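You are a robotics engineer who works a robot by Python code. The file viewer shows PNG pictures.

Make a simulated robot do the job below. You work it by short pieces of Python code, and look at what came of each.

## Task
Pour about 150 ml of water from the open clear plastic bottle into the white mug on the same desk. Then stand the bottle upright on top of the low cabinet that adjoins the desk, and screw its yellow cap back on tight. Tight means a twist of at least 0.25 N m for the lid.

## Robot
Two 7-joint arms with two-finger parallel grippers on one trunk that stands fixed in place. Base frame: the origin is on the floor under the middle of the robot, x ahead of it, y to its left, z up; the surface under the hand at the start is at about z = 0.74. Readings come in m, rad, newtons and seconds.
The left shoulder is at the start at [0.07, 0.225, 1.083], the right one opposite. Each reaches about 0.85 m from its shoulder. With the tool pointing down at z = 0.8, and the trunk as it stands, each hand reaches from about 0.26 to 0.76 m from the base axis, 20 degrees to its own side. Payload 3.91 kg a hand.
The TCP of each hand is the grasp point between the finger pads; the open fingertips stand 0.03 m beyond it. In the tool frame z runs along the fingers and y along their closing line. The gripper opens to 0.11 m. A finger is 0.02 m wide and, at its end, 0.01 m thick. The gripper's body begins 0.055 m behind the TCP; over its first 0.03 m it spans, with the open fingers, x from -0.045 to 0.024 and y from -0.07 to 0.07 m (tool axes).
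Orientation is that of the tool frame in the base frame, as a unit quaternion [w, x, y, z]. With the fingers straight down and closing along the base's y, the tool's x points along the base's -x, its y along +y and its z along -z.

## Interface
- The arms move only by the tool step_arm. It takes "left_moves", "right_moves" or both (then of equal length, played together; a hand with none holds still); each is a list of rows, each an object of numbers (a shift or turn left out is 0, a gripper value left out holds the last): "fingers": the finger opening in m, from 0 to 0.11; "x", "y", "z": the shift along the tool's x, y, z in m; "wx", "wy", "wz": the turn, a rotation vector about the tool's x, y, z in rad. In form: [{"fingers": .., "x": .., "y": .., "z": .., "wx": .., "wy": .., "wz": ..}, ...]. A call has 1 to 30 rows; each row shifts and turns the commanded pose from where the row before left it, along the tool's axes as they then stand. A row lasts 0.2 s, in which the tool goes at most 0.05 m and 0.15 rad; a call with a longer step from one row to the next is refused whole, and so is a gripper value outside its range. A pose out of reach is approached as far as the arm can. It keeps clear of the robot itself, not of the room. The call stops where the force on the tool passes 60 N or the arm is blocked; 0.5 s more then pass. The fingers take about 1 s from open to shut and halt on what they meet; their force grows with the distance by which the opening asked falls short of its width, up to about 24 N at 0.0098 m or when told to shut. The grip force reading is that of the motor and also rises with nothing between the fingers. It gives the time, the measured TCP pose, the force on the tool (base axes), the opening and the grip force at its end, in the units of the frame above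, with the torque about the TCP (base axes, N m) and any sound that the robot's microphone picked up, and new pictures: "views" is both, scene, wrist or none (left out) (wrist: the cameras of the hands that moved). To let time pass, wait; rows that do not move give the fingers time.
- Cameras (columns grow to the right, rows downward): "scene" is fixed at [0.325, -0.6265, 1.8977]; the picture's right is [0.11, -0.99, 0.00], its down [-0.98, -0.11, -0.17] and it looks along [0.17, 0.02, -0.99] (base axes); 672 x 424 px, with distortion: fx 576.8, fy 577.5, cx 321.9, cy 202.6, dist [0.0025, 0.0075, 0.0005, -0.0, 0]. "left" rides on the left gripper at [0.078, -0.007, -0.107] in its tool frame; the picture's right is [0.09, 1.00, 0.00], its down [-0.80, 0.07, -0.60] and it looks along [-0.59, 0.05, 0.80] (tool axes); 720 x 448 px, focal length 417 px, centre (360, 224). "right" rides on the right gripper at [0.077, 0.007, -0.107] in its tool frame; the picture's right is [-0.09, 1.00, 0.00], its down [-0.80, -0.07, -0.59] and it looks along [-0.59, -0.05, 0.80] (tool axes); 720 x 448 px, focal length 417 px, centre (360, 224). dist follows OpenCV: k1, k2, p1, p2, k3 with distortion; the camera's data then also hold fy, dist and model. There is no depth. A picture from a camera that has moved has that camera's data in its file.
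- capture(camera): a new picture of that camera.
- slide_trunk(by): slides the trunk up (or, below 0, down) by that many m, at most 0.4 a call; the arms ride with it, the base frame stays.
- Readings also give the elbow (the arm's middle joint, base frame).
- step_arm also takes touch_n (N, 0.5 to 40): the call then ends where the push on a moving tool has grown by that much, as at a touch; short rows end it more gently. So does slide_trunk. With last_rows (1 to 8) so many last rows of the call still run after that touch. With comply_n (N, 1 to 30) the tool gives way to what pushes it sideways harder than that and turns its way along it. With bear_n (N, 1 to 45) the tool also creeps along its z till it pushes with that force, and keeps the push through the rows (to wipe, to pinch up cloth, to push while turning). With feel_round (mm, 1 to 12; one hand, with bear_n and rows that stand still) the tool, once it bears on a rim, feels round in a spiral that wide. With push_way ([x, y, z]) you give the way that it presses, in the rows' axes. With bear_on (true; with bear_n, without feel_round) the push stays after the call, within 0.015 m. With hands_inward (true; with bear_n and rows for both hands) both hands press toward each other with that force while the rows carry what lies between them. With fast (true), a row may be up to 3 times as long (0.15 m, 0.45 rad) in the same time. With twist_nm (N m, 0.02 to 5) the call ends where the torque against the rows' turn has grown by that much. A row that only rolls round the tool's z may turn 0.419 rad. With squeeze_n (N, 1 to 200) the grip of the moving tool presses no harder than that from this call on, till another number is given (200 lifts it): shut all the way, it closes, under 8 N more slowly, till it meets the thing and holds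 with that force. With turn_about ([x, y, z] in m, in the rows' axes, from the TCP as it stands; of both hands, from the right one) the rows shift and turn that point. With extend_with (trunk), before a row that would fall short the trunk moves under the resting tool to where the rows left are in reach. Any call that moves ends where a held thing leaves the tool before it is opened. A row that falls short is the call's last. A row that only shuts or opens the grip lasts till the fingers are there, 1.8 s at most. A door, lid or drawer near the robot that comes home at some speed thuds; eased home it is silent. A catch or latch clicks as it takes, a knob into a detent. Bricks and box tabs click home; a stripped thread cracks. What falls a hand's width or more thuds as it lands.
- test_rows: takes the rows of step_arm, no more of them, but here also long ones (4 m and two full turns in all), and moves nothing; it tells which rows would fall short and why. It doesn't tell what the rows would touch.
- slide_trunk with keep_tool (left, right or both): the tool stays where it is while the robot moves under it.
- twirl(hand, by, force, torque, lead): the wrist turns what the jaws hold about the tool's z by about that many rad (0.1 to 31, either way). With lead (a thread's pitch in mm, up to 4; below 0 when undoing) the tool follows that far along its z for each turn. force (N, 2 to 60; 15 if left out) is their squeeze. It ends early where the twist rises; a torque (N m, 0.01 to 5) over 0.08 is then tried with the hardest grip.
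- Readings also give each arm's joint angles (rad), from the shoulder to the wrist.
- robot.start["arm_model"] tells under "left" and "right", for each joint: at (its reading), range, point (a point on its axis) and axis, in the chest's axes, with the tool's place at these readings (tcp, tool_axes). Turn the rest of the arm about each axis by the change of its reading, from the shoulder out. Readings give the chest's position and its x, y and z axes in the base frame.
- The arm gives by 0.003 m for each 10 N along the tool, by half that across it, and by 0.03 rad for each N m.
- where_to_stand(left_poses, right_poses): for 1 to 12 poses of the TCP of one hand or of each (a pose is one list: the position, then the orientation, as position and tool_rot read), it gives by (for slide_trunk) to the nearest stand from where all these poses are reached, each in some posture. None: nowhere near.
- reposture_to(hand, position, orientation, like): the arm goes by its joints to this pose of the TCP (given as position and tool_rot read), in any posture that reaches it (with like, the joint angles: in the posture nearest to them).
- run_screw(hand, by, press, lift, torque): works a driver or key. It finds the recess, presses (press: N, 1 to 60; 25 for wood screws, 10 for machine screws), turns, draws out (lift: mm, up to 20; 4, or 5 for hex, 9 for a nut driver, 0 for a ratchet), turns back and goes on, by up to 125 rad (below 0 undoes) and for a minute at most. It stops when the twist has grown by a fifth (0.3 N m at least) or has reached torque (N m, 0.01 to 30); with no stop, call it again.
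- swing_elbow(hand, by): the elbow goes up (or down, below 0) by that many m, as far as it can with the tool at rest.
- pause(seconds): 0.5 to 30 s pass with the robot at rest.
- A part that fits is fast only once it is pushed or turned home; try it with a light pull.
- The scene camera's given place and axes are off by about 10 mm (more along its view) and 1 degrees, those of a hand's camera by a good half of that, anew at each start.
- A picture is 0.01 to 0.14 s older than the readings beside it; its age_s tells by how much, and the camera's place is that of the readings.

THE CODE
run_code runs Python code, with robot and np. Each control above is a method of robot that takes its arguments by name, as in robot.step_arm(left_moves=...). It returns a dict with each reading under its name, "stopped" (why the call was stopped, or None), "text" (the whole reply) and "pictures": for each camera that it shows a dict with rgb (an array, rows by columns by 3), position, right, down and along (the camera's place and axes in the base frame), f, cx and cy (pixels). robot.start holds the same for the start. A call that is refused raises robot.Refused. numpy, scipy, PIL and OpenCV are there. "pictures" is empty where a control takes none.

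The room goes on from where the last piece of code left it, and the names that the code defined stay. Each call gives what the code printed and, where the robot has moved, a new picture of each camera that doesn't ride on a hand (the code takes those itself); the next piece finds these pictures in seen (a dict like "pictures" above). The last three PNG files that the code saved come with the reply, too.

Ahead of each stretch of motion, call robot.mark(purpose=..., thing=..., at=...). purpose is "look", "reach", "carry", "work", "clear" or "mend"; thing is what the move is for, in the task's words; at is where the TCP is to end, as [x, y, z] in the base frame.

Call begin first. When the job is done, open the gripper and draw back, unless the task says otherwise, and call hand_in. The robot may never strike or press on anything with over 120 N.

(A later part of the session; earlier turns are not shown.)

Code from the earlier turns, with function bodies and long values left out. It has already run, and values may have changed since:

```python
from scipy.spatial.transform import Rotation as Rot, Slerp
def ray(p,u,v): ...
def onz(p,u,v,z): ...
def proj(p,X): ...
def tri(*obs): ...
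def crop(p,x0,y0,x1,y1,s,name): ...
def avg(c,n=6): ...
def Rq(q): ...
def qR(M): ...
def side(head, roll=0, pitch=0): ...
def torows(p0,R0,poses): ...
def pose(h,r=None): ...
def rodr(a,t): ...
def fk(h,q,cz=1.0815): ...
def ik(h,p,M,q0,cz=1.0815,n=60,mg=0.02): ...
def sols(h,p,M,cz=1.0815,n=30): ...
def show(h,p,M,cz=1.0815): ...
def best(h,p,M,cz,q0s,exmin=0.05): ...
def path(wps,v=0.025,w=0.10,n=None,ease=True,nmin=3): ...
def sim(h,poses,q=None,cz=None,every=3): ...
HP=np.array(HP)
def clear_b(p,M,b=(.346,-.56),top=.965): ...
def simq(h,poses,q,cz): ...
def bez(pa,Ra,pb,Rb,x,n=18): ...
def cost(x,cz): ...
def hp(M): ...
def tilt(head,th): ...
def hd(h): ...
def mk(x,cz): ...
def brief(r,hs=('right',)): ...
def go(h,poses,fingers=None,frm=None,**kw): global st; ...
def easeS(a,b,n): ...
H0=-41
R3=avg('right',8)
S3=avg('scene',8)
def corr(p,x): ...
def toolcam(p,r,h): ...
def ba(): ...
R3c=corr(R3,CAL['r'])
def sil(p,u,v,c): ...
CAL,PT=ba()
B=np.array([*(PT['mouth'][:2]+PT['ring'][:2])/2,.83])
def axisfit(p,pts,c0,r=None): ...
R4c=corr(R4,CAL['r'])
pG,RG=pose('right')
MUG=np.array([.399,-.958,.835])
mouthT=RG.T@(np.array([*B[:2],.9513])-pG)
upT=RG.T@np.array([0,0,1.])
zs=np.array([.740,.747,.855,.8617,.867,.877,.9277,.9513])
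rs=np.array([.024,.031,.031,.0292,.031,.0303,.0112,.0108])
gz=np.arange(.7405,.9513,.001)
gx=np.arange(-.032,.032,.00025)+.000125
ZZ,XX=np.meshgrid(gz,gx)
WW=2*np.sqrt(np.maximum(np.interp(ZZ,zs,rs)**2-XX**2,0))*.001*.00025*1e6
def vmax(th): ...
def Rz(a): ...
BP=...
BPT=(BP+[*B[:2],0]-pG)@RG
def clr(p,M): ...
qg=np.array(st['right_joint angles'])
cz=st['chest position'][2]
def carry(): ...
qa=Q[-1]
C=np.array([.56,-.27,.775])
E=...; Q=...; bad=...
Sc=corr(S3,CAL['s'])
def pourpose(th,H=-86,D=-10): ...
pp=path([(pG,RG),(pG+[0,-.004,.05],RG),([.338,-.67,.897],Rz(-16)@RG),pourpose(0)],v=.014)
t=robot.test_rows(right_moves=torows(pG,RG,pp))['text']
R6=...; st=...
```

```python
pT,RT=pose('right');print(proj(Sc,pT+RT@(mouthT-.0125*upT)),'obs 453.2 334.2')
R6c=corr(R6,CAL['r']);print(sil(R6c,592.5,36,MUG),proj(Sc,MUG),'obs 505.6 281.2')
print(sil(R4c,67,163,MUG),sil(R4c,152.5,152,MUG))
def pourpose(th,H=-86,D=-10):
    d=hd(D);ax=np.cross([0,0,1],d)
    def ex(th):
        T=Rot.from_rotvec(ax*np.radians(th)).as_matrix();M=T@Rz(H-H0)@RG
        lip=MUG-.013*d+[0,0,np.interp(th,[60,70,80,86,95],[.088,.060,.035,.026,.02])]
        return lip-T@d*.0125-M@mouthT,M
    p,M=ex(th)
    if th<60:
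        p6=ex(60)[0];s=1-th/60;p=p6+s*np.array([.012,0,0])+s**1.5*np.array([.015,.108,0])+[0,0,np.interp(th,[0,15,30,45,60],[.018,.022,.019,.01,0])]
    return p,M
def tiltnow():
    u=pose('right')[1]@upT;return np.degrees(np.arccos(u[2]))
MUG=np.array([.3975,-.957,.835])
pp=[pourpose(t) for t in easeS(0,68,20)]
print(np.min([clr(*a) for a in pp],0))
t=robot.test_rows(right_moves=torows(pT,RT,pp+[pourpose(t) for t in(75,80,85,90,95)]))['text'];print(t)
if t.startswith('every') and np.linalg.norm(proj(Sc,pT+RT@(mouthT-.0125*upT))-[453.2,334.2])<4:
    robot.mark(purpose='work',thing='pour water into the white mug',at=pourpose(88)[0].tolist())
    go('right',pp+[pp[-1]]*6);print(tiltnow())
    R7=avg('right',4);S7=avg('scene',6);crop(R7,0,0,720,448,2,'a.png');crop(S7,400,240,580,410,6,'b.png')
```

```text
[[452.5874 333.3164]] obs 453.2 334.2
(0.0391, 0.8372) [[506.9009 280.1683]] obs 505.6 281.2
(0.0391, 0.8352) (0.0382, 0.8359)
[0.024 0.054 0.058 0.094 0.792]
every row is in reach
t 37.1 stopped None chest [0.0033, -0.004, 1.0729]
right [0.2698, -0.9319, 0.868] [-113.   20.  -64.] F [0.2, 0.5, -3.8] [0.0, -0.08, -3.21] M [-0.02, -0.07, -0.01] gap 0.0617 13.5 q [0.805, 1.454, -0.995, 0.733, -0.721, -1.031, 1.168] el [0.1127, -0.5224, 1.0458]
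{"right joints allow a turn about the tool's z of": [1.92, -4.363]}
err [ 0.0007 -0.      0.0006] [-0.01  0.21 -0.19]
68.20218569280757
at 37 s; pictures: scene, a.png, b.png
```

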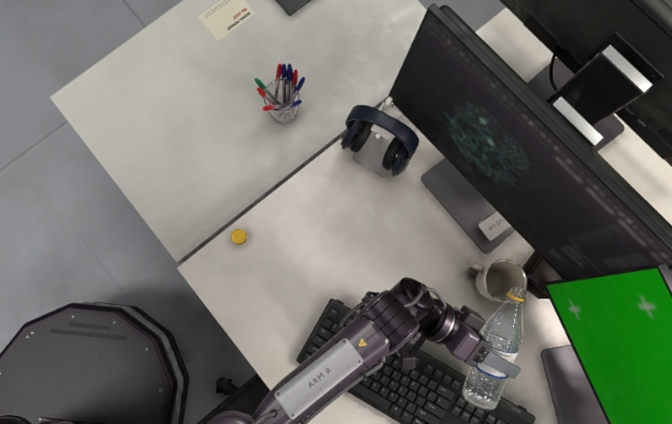

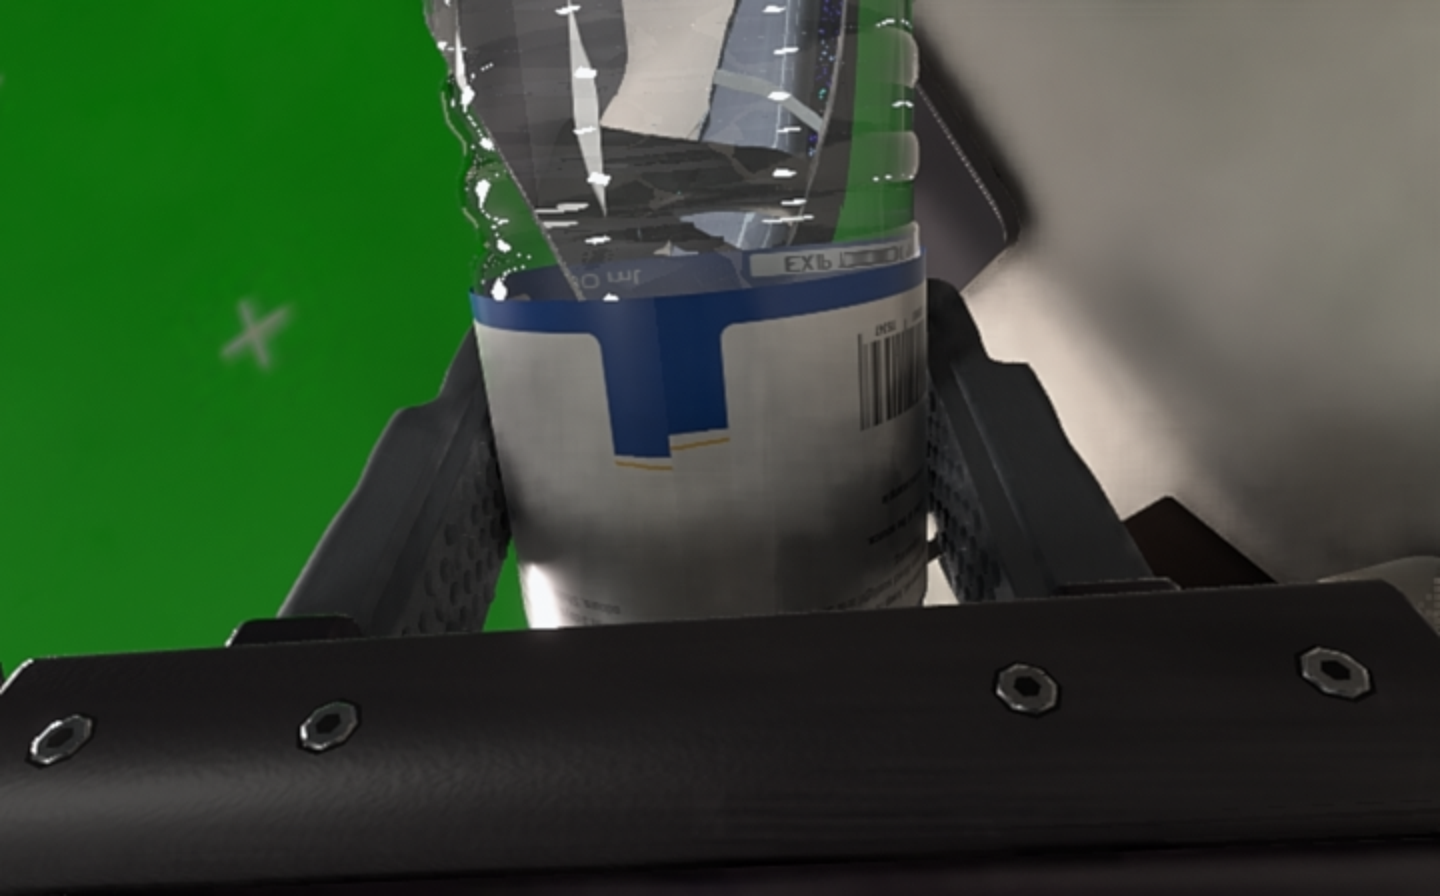

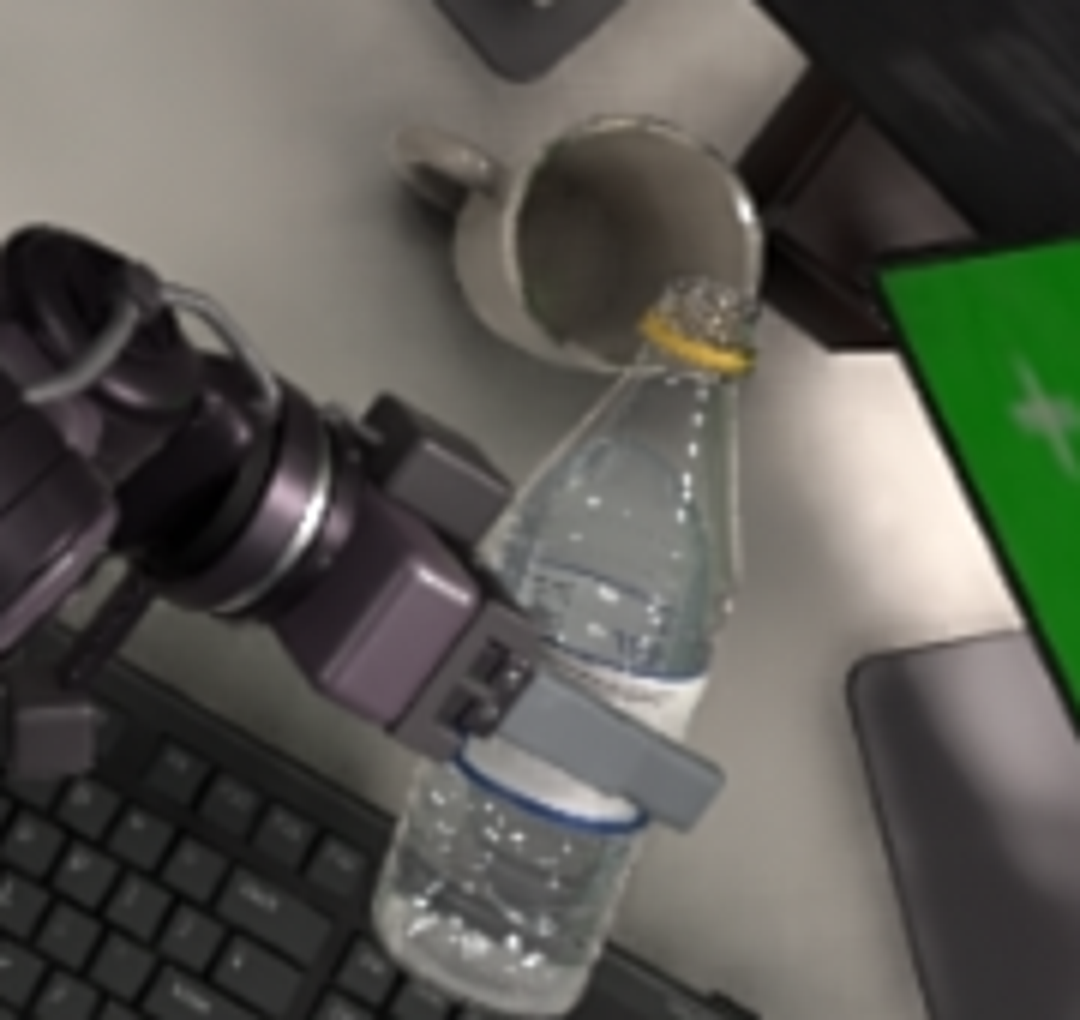

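```python
pT,RT=pose('right');pr=proj(Sc,pT+RT@(mouthT-.0125*upT));print(pr,'obs 516 297.3')
assert np.linalg.norm(pr-[516,297])<4
cur=68
def tiltto(th,n,hold=0):
    global cur
    pp=[pourpose(t) for t in (easeS(cur,th,n) if n>=5 else np.linspace(cur,th,n+1)[1:])]
    go('right',pp+[pp[-1]]*hold,frm=pourpose(cur));cur=th;print('tilt',tiltnow())
pp=[pourpose(t) for t in [69,71,73,75,77,78.5,79.7,80.7,81.5,82.2,82.8,83.4,84,84.5,85]]
go('right',pp,frm=pourpose(68));cur=85;print(tiltnow())
Sa=avg('scene',1);crop(Sa,440,240,560,340,8,'a.png')
st=robot.pause(seconds=1.5);print(st['time'],st['right_mean force'])
Sb=avg('scene',1);crop(Sb,440,240,560,340,8,'b.png')
```

```text
[[516.5418 296.0169]] obs 516 297.3
t 40.2 stopped None chest [0.0031, -0.0048, 1.0725]
right [0.2644, -0.9304, 0.8659] [-118.   15.  -75.] F [-0.3, 0.0, -3.6] None M [-0.01, -0.02, 0.02] gap 0.0617 14.3 q [0.869, 1.379, -1.051, 0.632, -0.661, -1.136, 0.846] el [0.1317, -0.5134, 1.0328]
{"right joints allow a turn about the tool's z of": [6.283, -4.538]}
err [-0.0002  0.0007  0.0007] [ 0.16 -0.   -0.27]
85.02356596058125
42.5 [0.05, -0.25, -3.0]
at 43 s; pictures: scene, a.png, b.png
```

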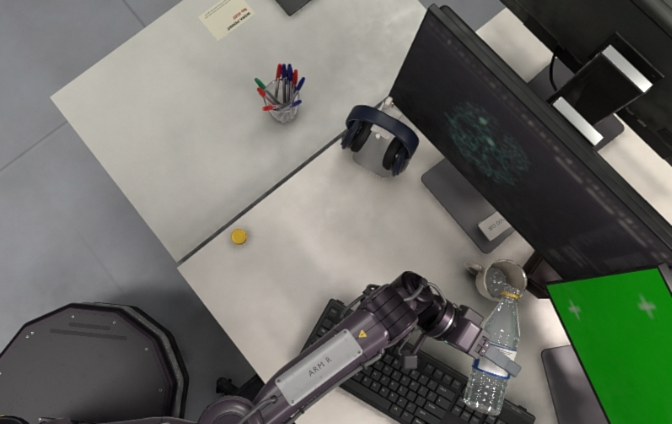

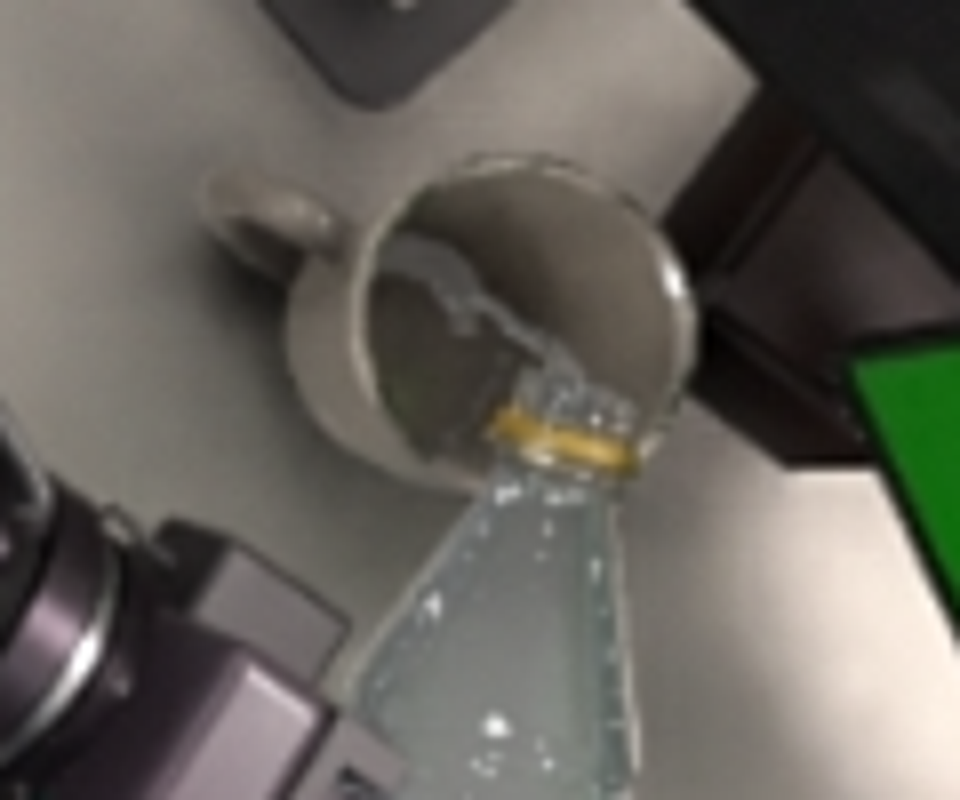

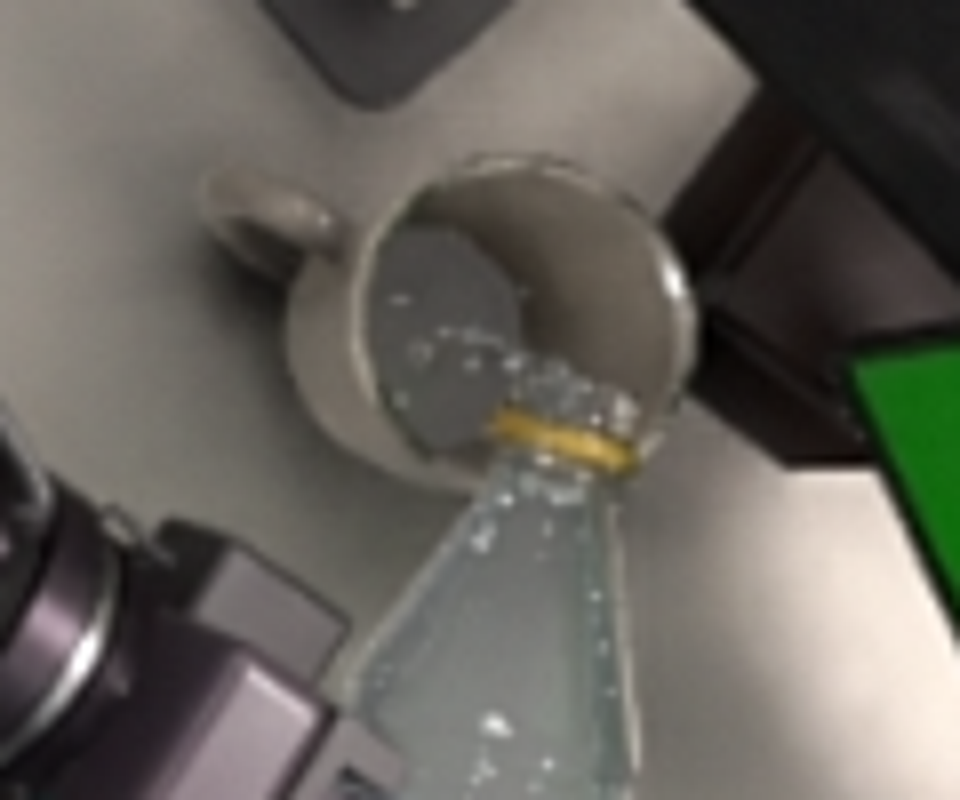

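```python
tiltto(90,8)
log=[]
for i in range(9):
    st=robot.pause(seconds=1.0);w=-st['right_mean force'][2];log.append((st['time'],w))
    if len(log)>=2 and (w<1.66 or (w+log[-2][1])/2<1.78):break
print(log)
if np.mean([a[1] for a in log[-2:]])<1.85:
    tiltto(80,5);st=robot.pause(seconds=3);print('after',st['right_mean force'])
Sb=avg('scene',2);crop(Sb,440,240,560,340,8,'b.png')
```

```text
t 47.8 stopped None chest [0.0031, -0.0046, 1.0725]
right [0.2659, -0.9322, 0.872] [-119.   14.  -76.] F [0.3, 0.7, -3.1] None M [0.04, 0.02, 0.02] gap 0.0617 13.5 q [0.902, 1.363, -1.079, 0.609, -0.634, -1.168, 0.73] el [0.1395, -0.5181, 1.0317]
{"right joints allow a turn about the tool's z of": [4.189, -4.189]}
err [ 0.0006 -0.001   0.0003] [ 0.08  0.33 -0.16]
tilt 90.34033607842063
[(49.1, 2.48), (50.4, 1.77), (51.7, 2.2), (52.9, 2.13), (54.2, 1.93), (55.5, 1.76), (56.8, 1.73)]
t 58.3 stopped None chest [0.0029, -0.0045, 1.0725]
right [0.2655, -0.9319, 0.8617] [-117.   17.  -72.] F [-0.2, 0.1, -1.9] None M [-0.03, -0.02, 0.01] gap 0.0616 13.2 q [0.831, 1.395, -1.018, 0.653, -0.674, -1.1, 0.935] el [0.1307, -0.5178, 1.0351]
{"right joints allow a turn about the tool's z of": [6.283, -4.712]}
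err [ 0.0007 -0.0008 -0.0003] [ 0.36  0.1  -0.18]
tilt 80.16417529071903
after [-0.01, -0.09, -1.92]
at 62 s; pictures: scene, b.png
```

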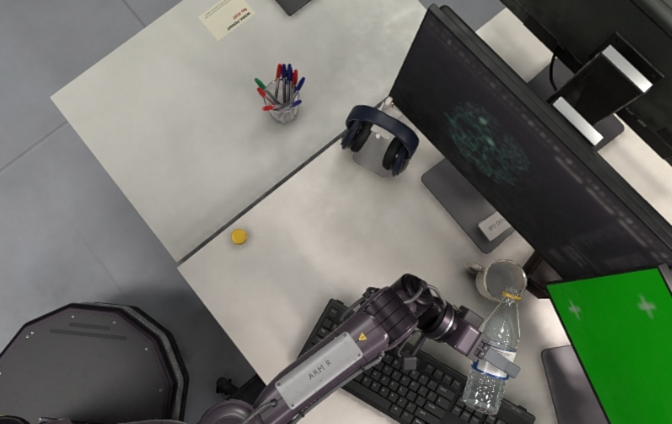

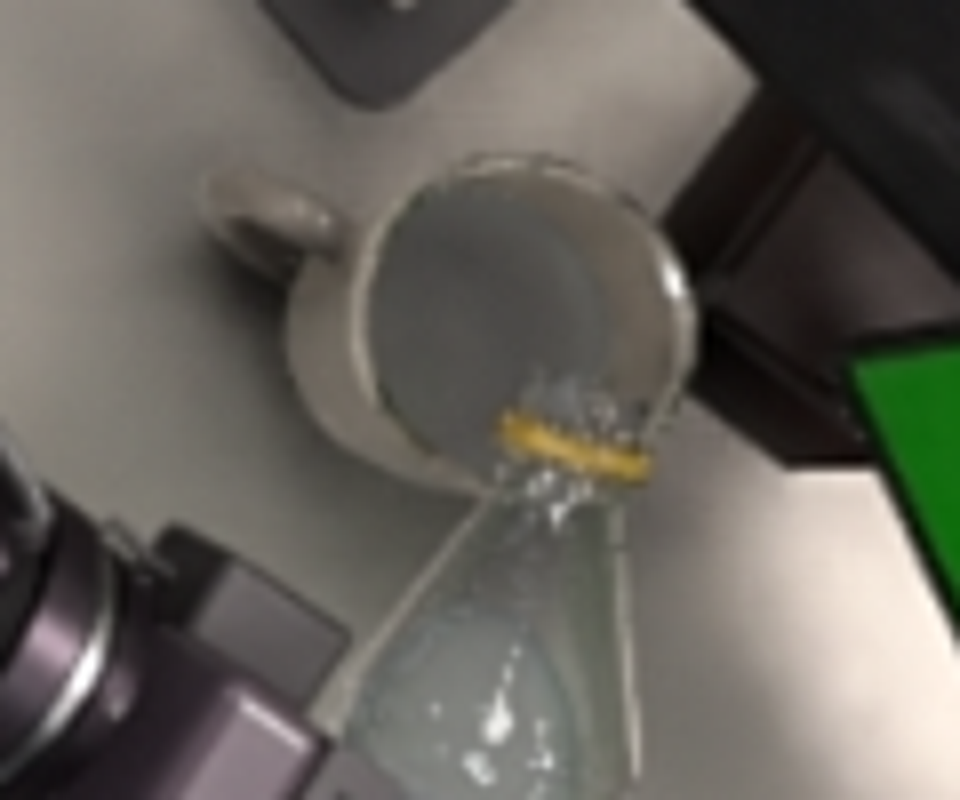

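```python
st=robot.pause(seconds=10);print(st['right_mean force'])
S8=avg('scene',12);R8=avg('right',4);st8=st
def enh(p,x0,y0,x1,y1,s,name,lo=40,hi=170):
    crop((np.clip((p['rgb'].astype(float)-lo)/(hi-lo),0,1)*255).astype(np.uint8),x0,y0,x1,y1,s,name)
enh(S8,465,250,545,345,10,'a.png');crop(R3,255,0,455,90,7,'b.png');crop(R8,0,0,720,448,2,'c.png')
def mugedge(Sx):
    im=Sx['rgb'].astype(float);ch=(im[...,0]-im[...,2])/im.sum(2)*100
    print(np.arange(508,526));print(ch[276:283,508:526].mean(0).round(1))
mugedge(S8)
mz=np.array([.743,.748,.758,.793,.835]);mr=np.array([.021,.025,.0275,.0322,.0352]);MC=onz(Sc,505.6,281.2,.835)
for z in np.arange(.78,.815,.005):
    zz=np.arange(.743,z,.0002);print(round(z,3),'ml',round((np.pi*np.interp(zz,mz,mr)**2).sum()*.0002*1e6),proj(Sc,np.r_[MC[:2],z]+np.interp(z,mz,mr)*hd(-84)))
for z in[.835,.84,.845,.85]:print(z,WW[ZZ<z].sum())
```

```text
[-0.01, 0.05, -1.71]
code27:8: RuntimeWarning: invalid value encountered in divide
  im=Sx['rgb'].astype(float);ch=(im[...,0]-im[...,2])/im.sum(2)*100
[508 509 510 511 512 513 514 515 516 517 518 519 520 521 522 523 524 525]
[2.6 2.6 2.6 2.5 2.4 2.3 2.5 3.4 5.1 6.2 6.7 6.7 6.8 6.6 6.5 5.6 4.2 3.6]
0.78 ml 89 [[512.4838 282.1047]]
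0.785 ml 103 [[513.7063 282.0178]]
0.79 ml 119 [[514.9399 281.9301]]
0.795 ml 135 [[516.1177 281.8419]]
0.8 ml 152 [[517.2052 281.7534]]
0.805 ml 169 [[518.3027 281.664 ]]
0.81 ml 186 [[519.4104 281.5738]]
0.835 282.41964036759884
0.84 297.516191005177
0.845 312.61274164275517
0.85 327.70929228033333
at 72 s; pictures: scene, a.png, b.png, c.png
```

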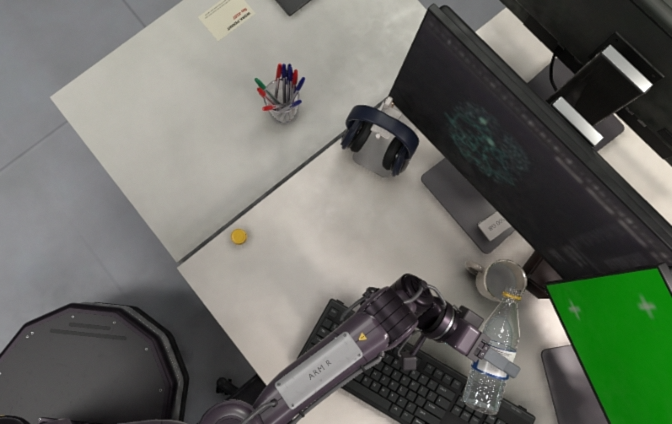

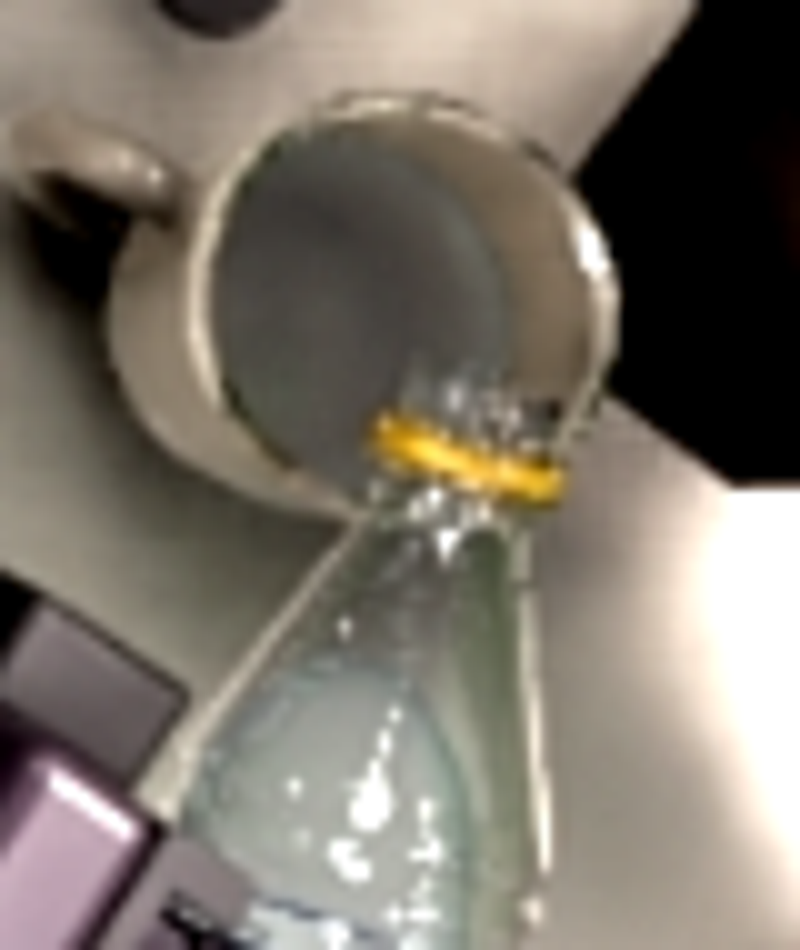

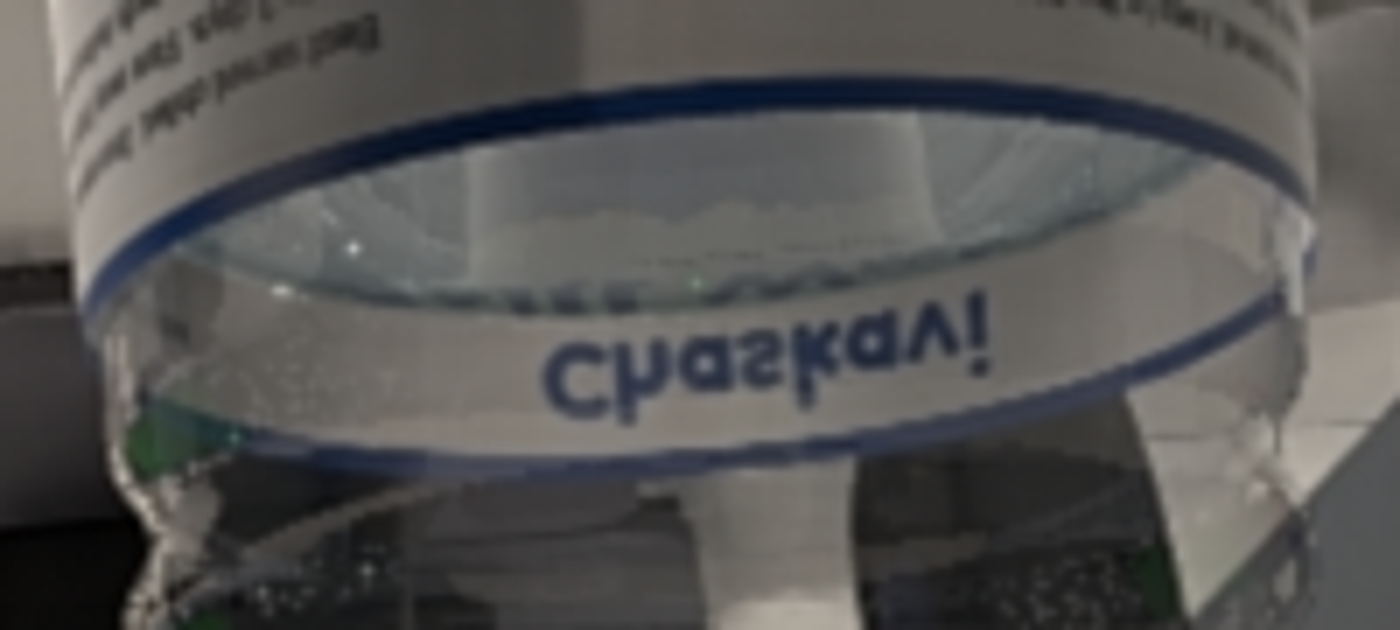

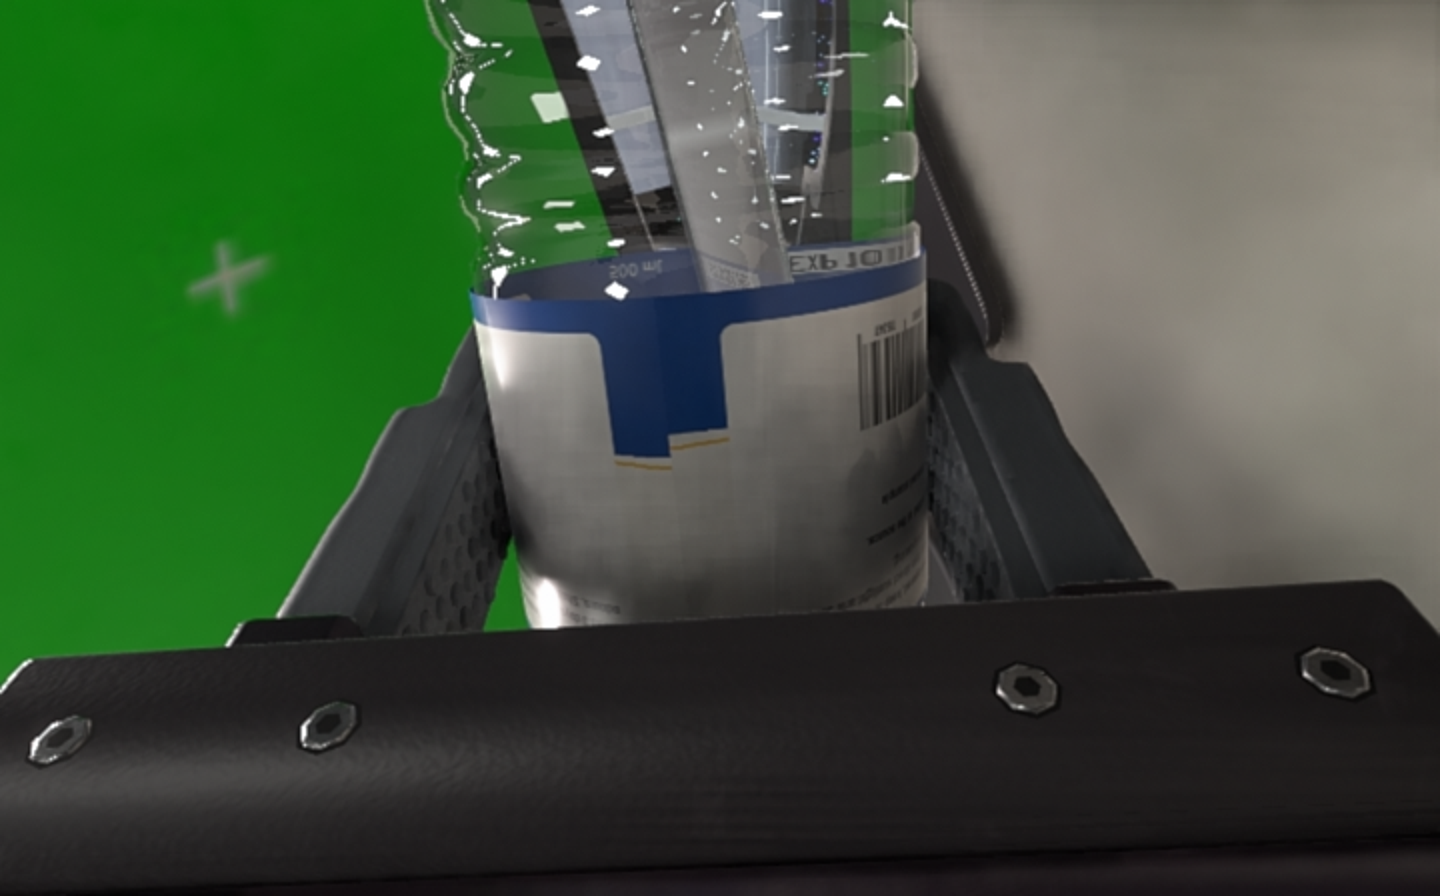

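```python
def hitcyl(p,u,v,c,ax,r,far=False):
    o,d=ray(p,u,v);w=o-c;w2=w-(w@ax)*ax;d2=d-(d@ax)*ax
    a_,b_,c_=d2@d2,2*w2@d2,w2@w2-r*r;t=(-b_+(1 if far else -1)*np.sqrt(b_*b_-4*a_*c_))/(2*a_);return o+t*d
z0=[hitcyl(R3c if 0 else corr(R3,CAL['r']),u,v,np.r_[B[:2],0],np.array([0,0,1.]),.031,True)[2] for u,v in[(355,43.7),(312,43.7),(405,33)]];print(z0,WW[ZZ<np.mean(z0)].sum())
def vol(Rx,stx,pts):
    p,M=pose('right',stx);m=p+M@mouthT;u_=M@upT;t=np.arccos(u_[2]);out=[]
    for u,v in pts:
        z=hitcyl(corr(Rx,CAL['r']),u,v,m,u_,.031)[2]
        out.append((round(z,4),round(WW[m[2]+(ZZ-.9513)*np.cos(t)-XX*np.sin(t)<z].sum())))
    return out
print(vol(R8,st8,[(315,2),(333,72),(351,143)]))
```

```text
[np.float64(0.8422788070106714), np.float64(0.8424339102521841), np.float64(0.8420922066578999)] 303.5548112602082
[(np.float64(0.8595), 234), (np.float64(0.8597), 236), (np.float64(0.8599), 238)]
at 72 s; pictures: none, as the robot has not moved
```

```python
print(R8['position'],vol(R8,st8,[(361,2),(378,72),(394,140)]))
p,M=pose('right',st8);print([hitcyl(corr(R8,CAL['r']),u,v,p+M@mouthT,M@upT,.031,True)[2] for u,v in [(315,2),(333,72),(351,143)]])
```

```text
[ 0.2434 -0.8022  0.8786] [(np.float64(0.8509), 153), (np.float64(0.8506), 151), (np.float64(0.8505), 150)]
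[np.float64(0.8491616020014675), np.float64(0.8493449690638908), np.float64(0.8497175636566797)]
at 72 s; pictures: none, as the robot has not moved
```

```python
ZC=.682;C=np.array([.565,-.265,ZC+.093]);HC=8;MC_=Rz(HC-H0)@RG
up=[pourpose(t) for t in [78,74,68,62,56,50,44,38,32,26,20,14,9,4.5]]
pp=path([up[-1],([.335,-.76,.892],Rz(-68-H0)@RG),([.425,-.63,.888],Rz(-40-H0)@RG),([.51,-.45,.88],Rz(-12-H0)@RG),(C+[-.008,-.035,.075],Rz(5-H0)@RG),(C+[0,0,.022],MC_)],v=.022)
pp=up+pp[1:];print(len(pp))
Q,E,bad=simq('right',pp,np.array(st['right_joint angles']),st['chest position'][2]);print(bad,Q.min(0),Q.max(0),E.min(0),Q[-1])
t=robot.test_rows(right_moves=torows(*pose('right'),pp[::-2][::-1]))['text'];print(t)
if t.startswith('every') and E[:,0].min()>-.01:
    robot.mark(purpose='carry',thing='bottle to the top of the low cabinet',at=C.tolist())
    go('right',pp)
    R9=avg('right',4);S9=avg('scene',6);L9=avg('left',6);crop(R9,0,0,720,448,2,'a.png');crop(L9,0,0,720,448,2,'b.png')
```

```text
46
0 [ 0.3611  1.2299 -1.2618  0.6334 -0.779  -1.0773  0.9469] [ 0.8268  2.0927 -0.8906  2.1656  0.3617 -0.5007  2.5737] [ 0.0073 -0.5259  0.9699] [ 0.3612  1.2299 -0.9637  2.0094  0.3064 -0.5007  1.1366]
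every row is in reach
t 82.1 stopped None chest [0.0035, -0.0019, 1.0721]
right [0.5664, -0.2632, 0.7962] [ 8. 18. -0.] F [-0.3, 0.3, -1.5] None M [-0.03, -0.02, -0.05] gap 0.0615 13.0 q [0.428, 1.248, -1.04, 2.021, 0.33, -0.517, 1.14] el [0.1265, -0.5015, 0.9748]
{"right joints allow a turn about the tool's z of": [2.967, -4.189]}
err [ 0.0014  0.0018 -0.0008] [-0.37 -0.08 -0.06]
at 82 s; pictures: scene, a.png, b.png
```

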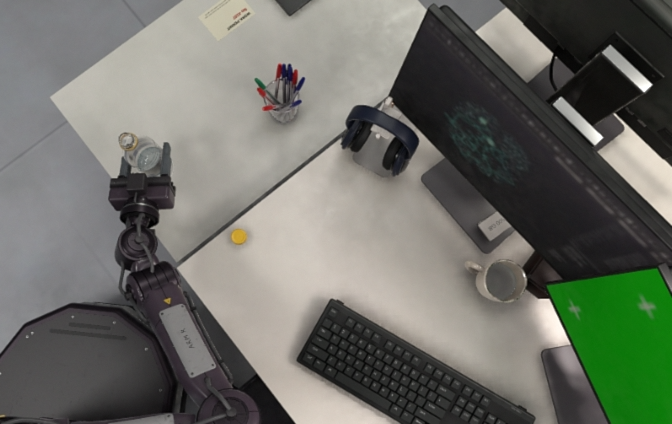

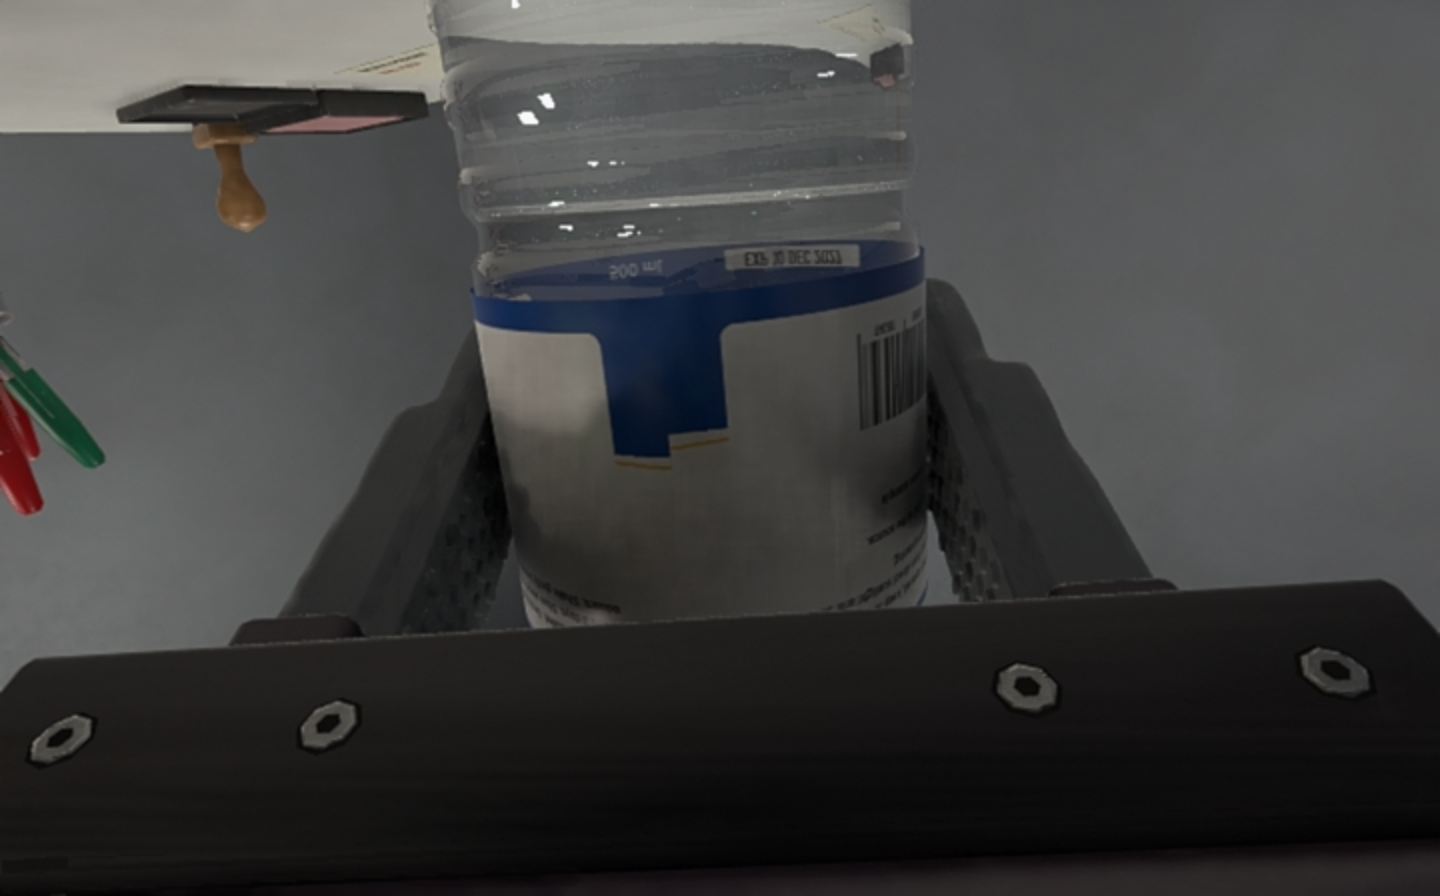

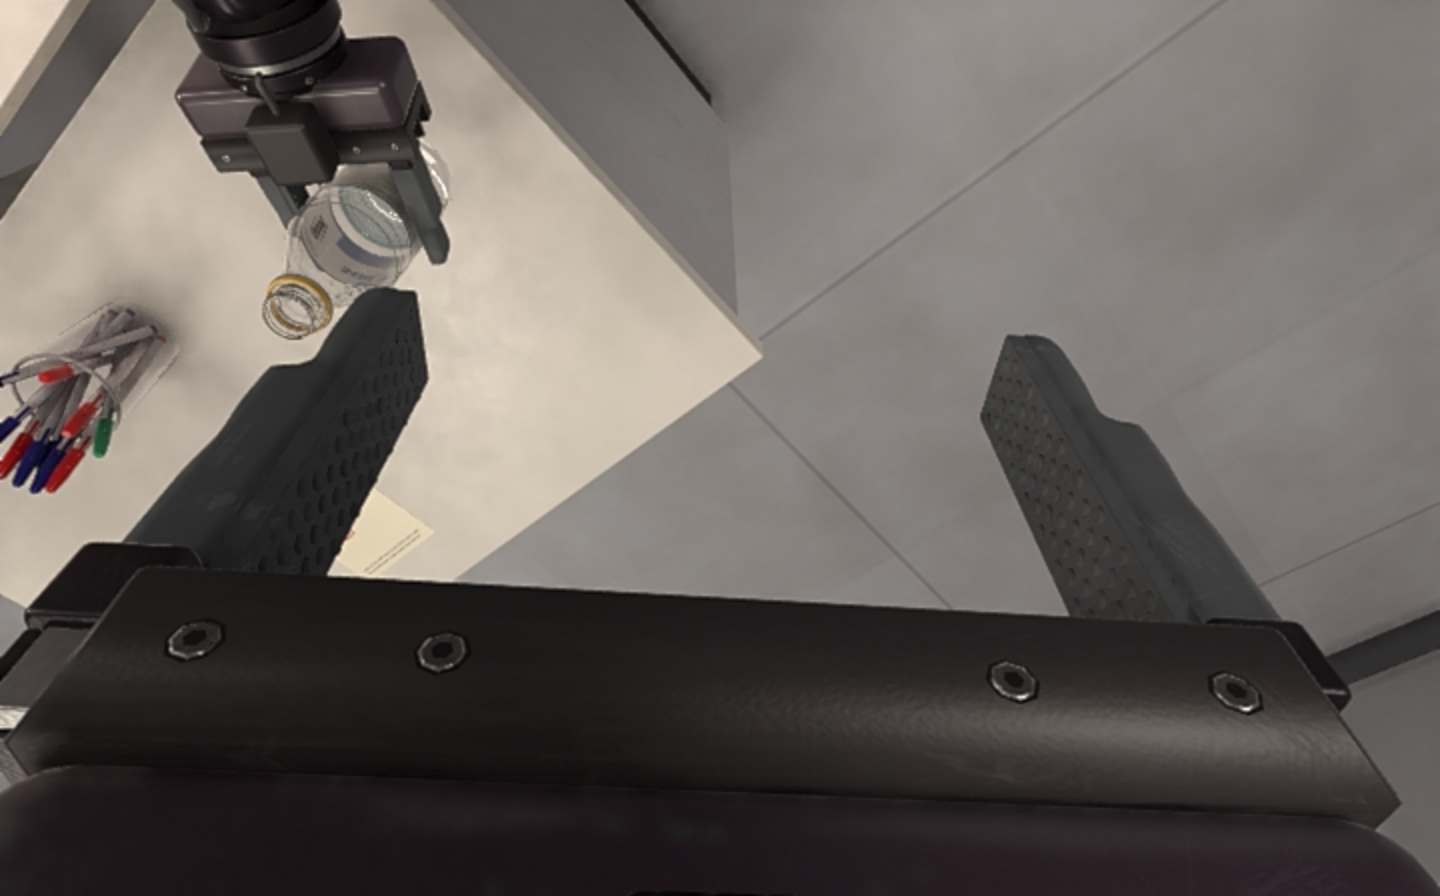

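```python
st9=st;print(vol(R9,st,[(300,104),(345,101),(420,94.5)]))
p,M=pose('right');Lc=corr(L9,CAL['l']);print('ring pred L',proj(Lc,p+M@(mouthT-.0125*upT)),'mouth',proj(Lc,p+M@mouthT),'S',proj(Sc,p+M@(mouthT-.0125*upT)))
pp=[(p-[0,0,z],M) for z in [.004,.008,.012,.015]+list(np.arange(.017,.036,.002))]
go('right',pp,touch_n=2.0);print(st['text'][:300])
st=robot.pause(seconds=1);brief(st)
L10=avg('left',6);S10=avg('scene',6);crop(L10,70,0,270,190,5,'a.png');crop(S10,440,240,560,340,8,'b.png');crop(S10,100,115,190,195,10,'c.png')
```

```text
[(np.float64(0.7588), 153), (np.float64(0.759), 153), (np.float64(0.759), 154)]
ring pred L [[150.7572 149.5831]] mouth [[145.7952 155.1626]] S [[127.0268 141.5079]]
t 84.0 stopped stopped in row 7 (right hand): the force on the tool changed by as much as was asked; the commanded pose now lies on the row's line, as far along as the tool got chest [0.0032, -0.0018, 1.0721]
right [0.5639, -0.2651, 0.7802] [ 8. 18. -0.] F [-0.3, -0.6, 0.4] None M [0.02, -0.05, 0.01] gap 0.0615 13.6 q [0.405, 1.222, -1.056, 1.986, 0.37, -0.487, 1.112] el [0.1234, -0.4978, 0.9651]
{"right joints allow a turn about the tool's z of": [2.967, -4.189], 'stopped in row 7 (right hand)': "the force on the tool changed by as much as was asked; the commanded pose now lies on the row's line, as far along as the tool got"}
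err [-0.0025 -0.0019  0.019 ] [0. 0. 0.]
time: 84.0
left_position: [0.4389, -0.0607, 1.1831]
left_tool_rot: [-0.001, 0.0, 1.0, 0.001]
left_force: [0.0, 0.4, 0.2]
left_moment: [0.03, -0.02, -0.01]
left_finger_gap: 0.1101
left_grip_force: 0.0
left_joint angles: [2.915, -0.195, -2.45, 1.265, -0.354, 1.576, -2.782]
left_elbow: [0.1499, 0.1549,
t 85.0 stopped None chest [0.0031, -0.0018, 1.0722]
right [0.5639, -0.2651, 0.7802] [ 8. 18. -0.] F [0.9, -0.8, 0.6] [0.32, -0.05, 0.33] M [0.04, -0.03, -0.03] gap 0.0615 13.1 q [0.405, 1.222, -1.056, 1.986, 0.37, -0.487, 1.112] el [0.1234, -0.4978, 0.9651]
at 85 s; pictures: scene, a.png, b.png, c.png
```

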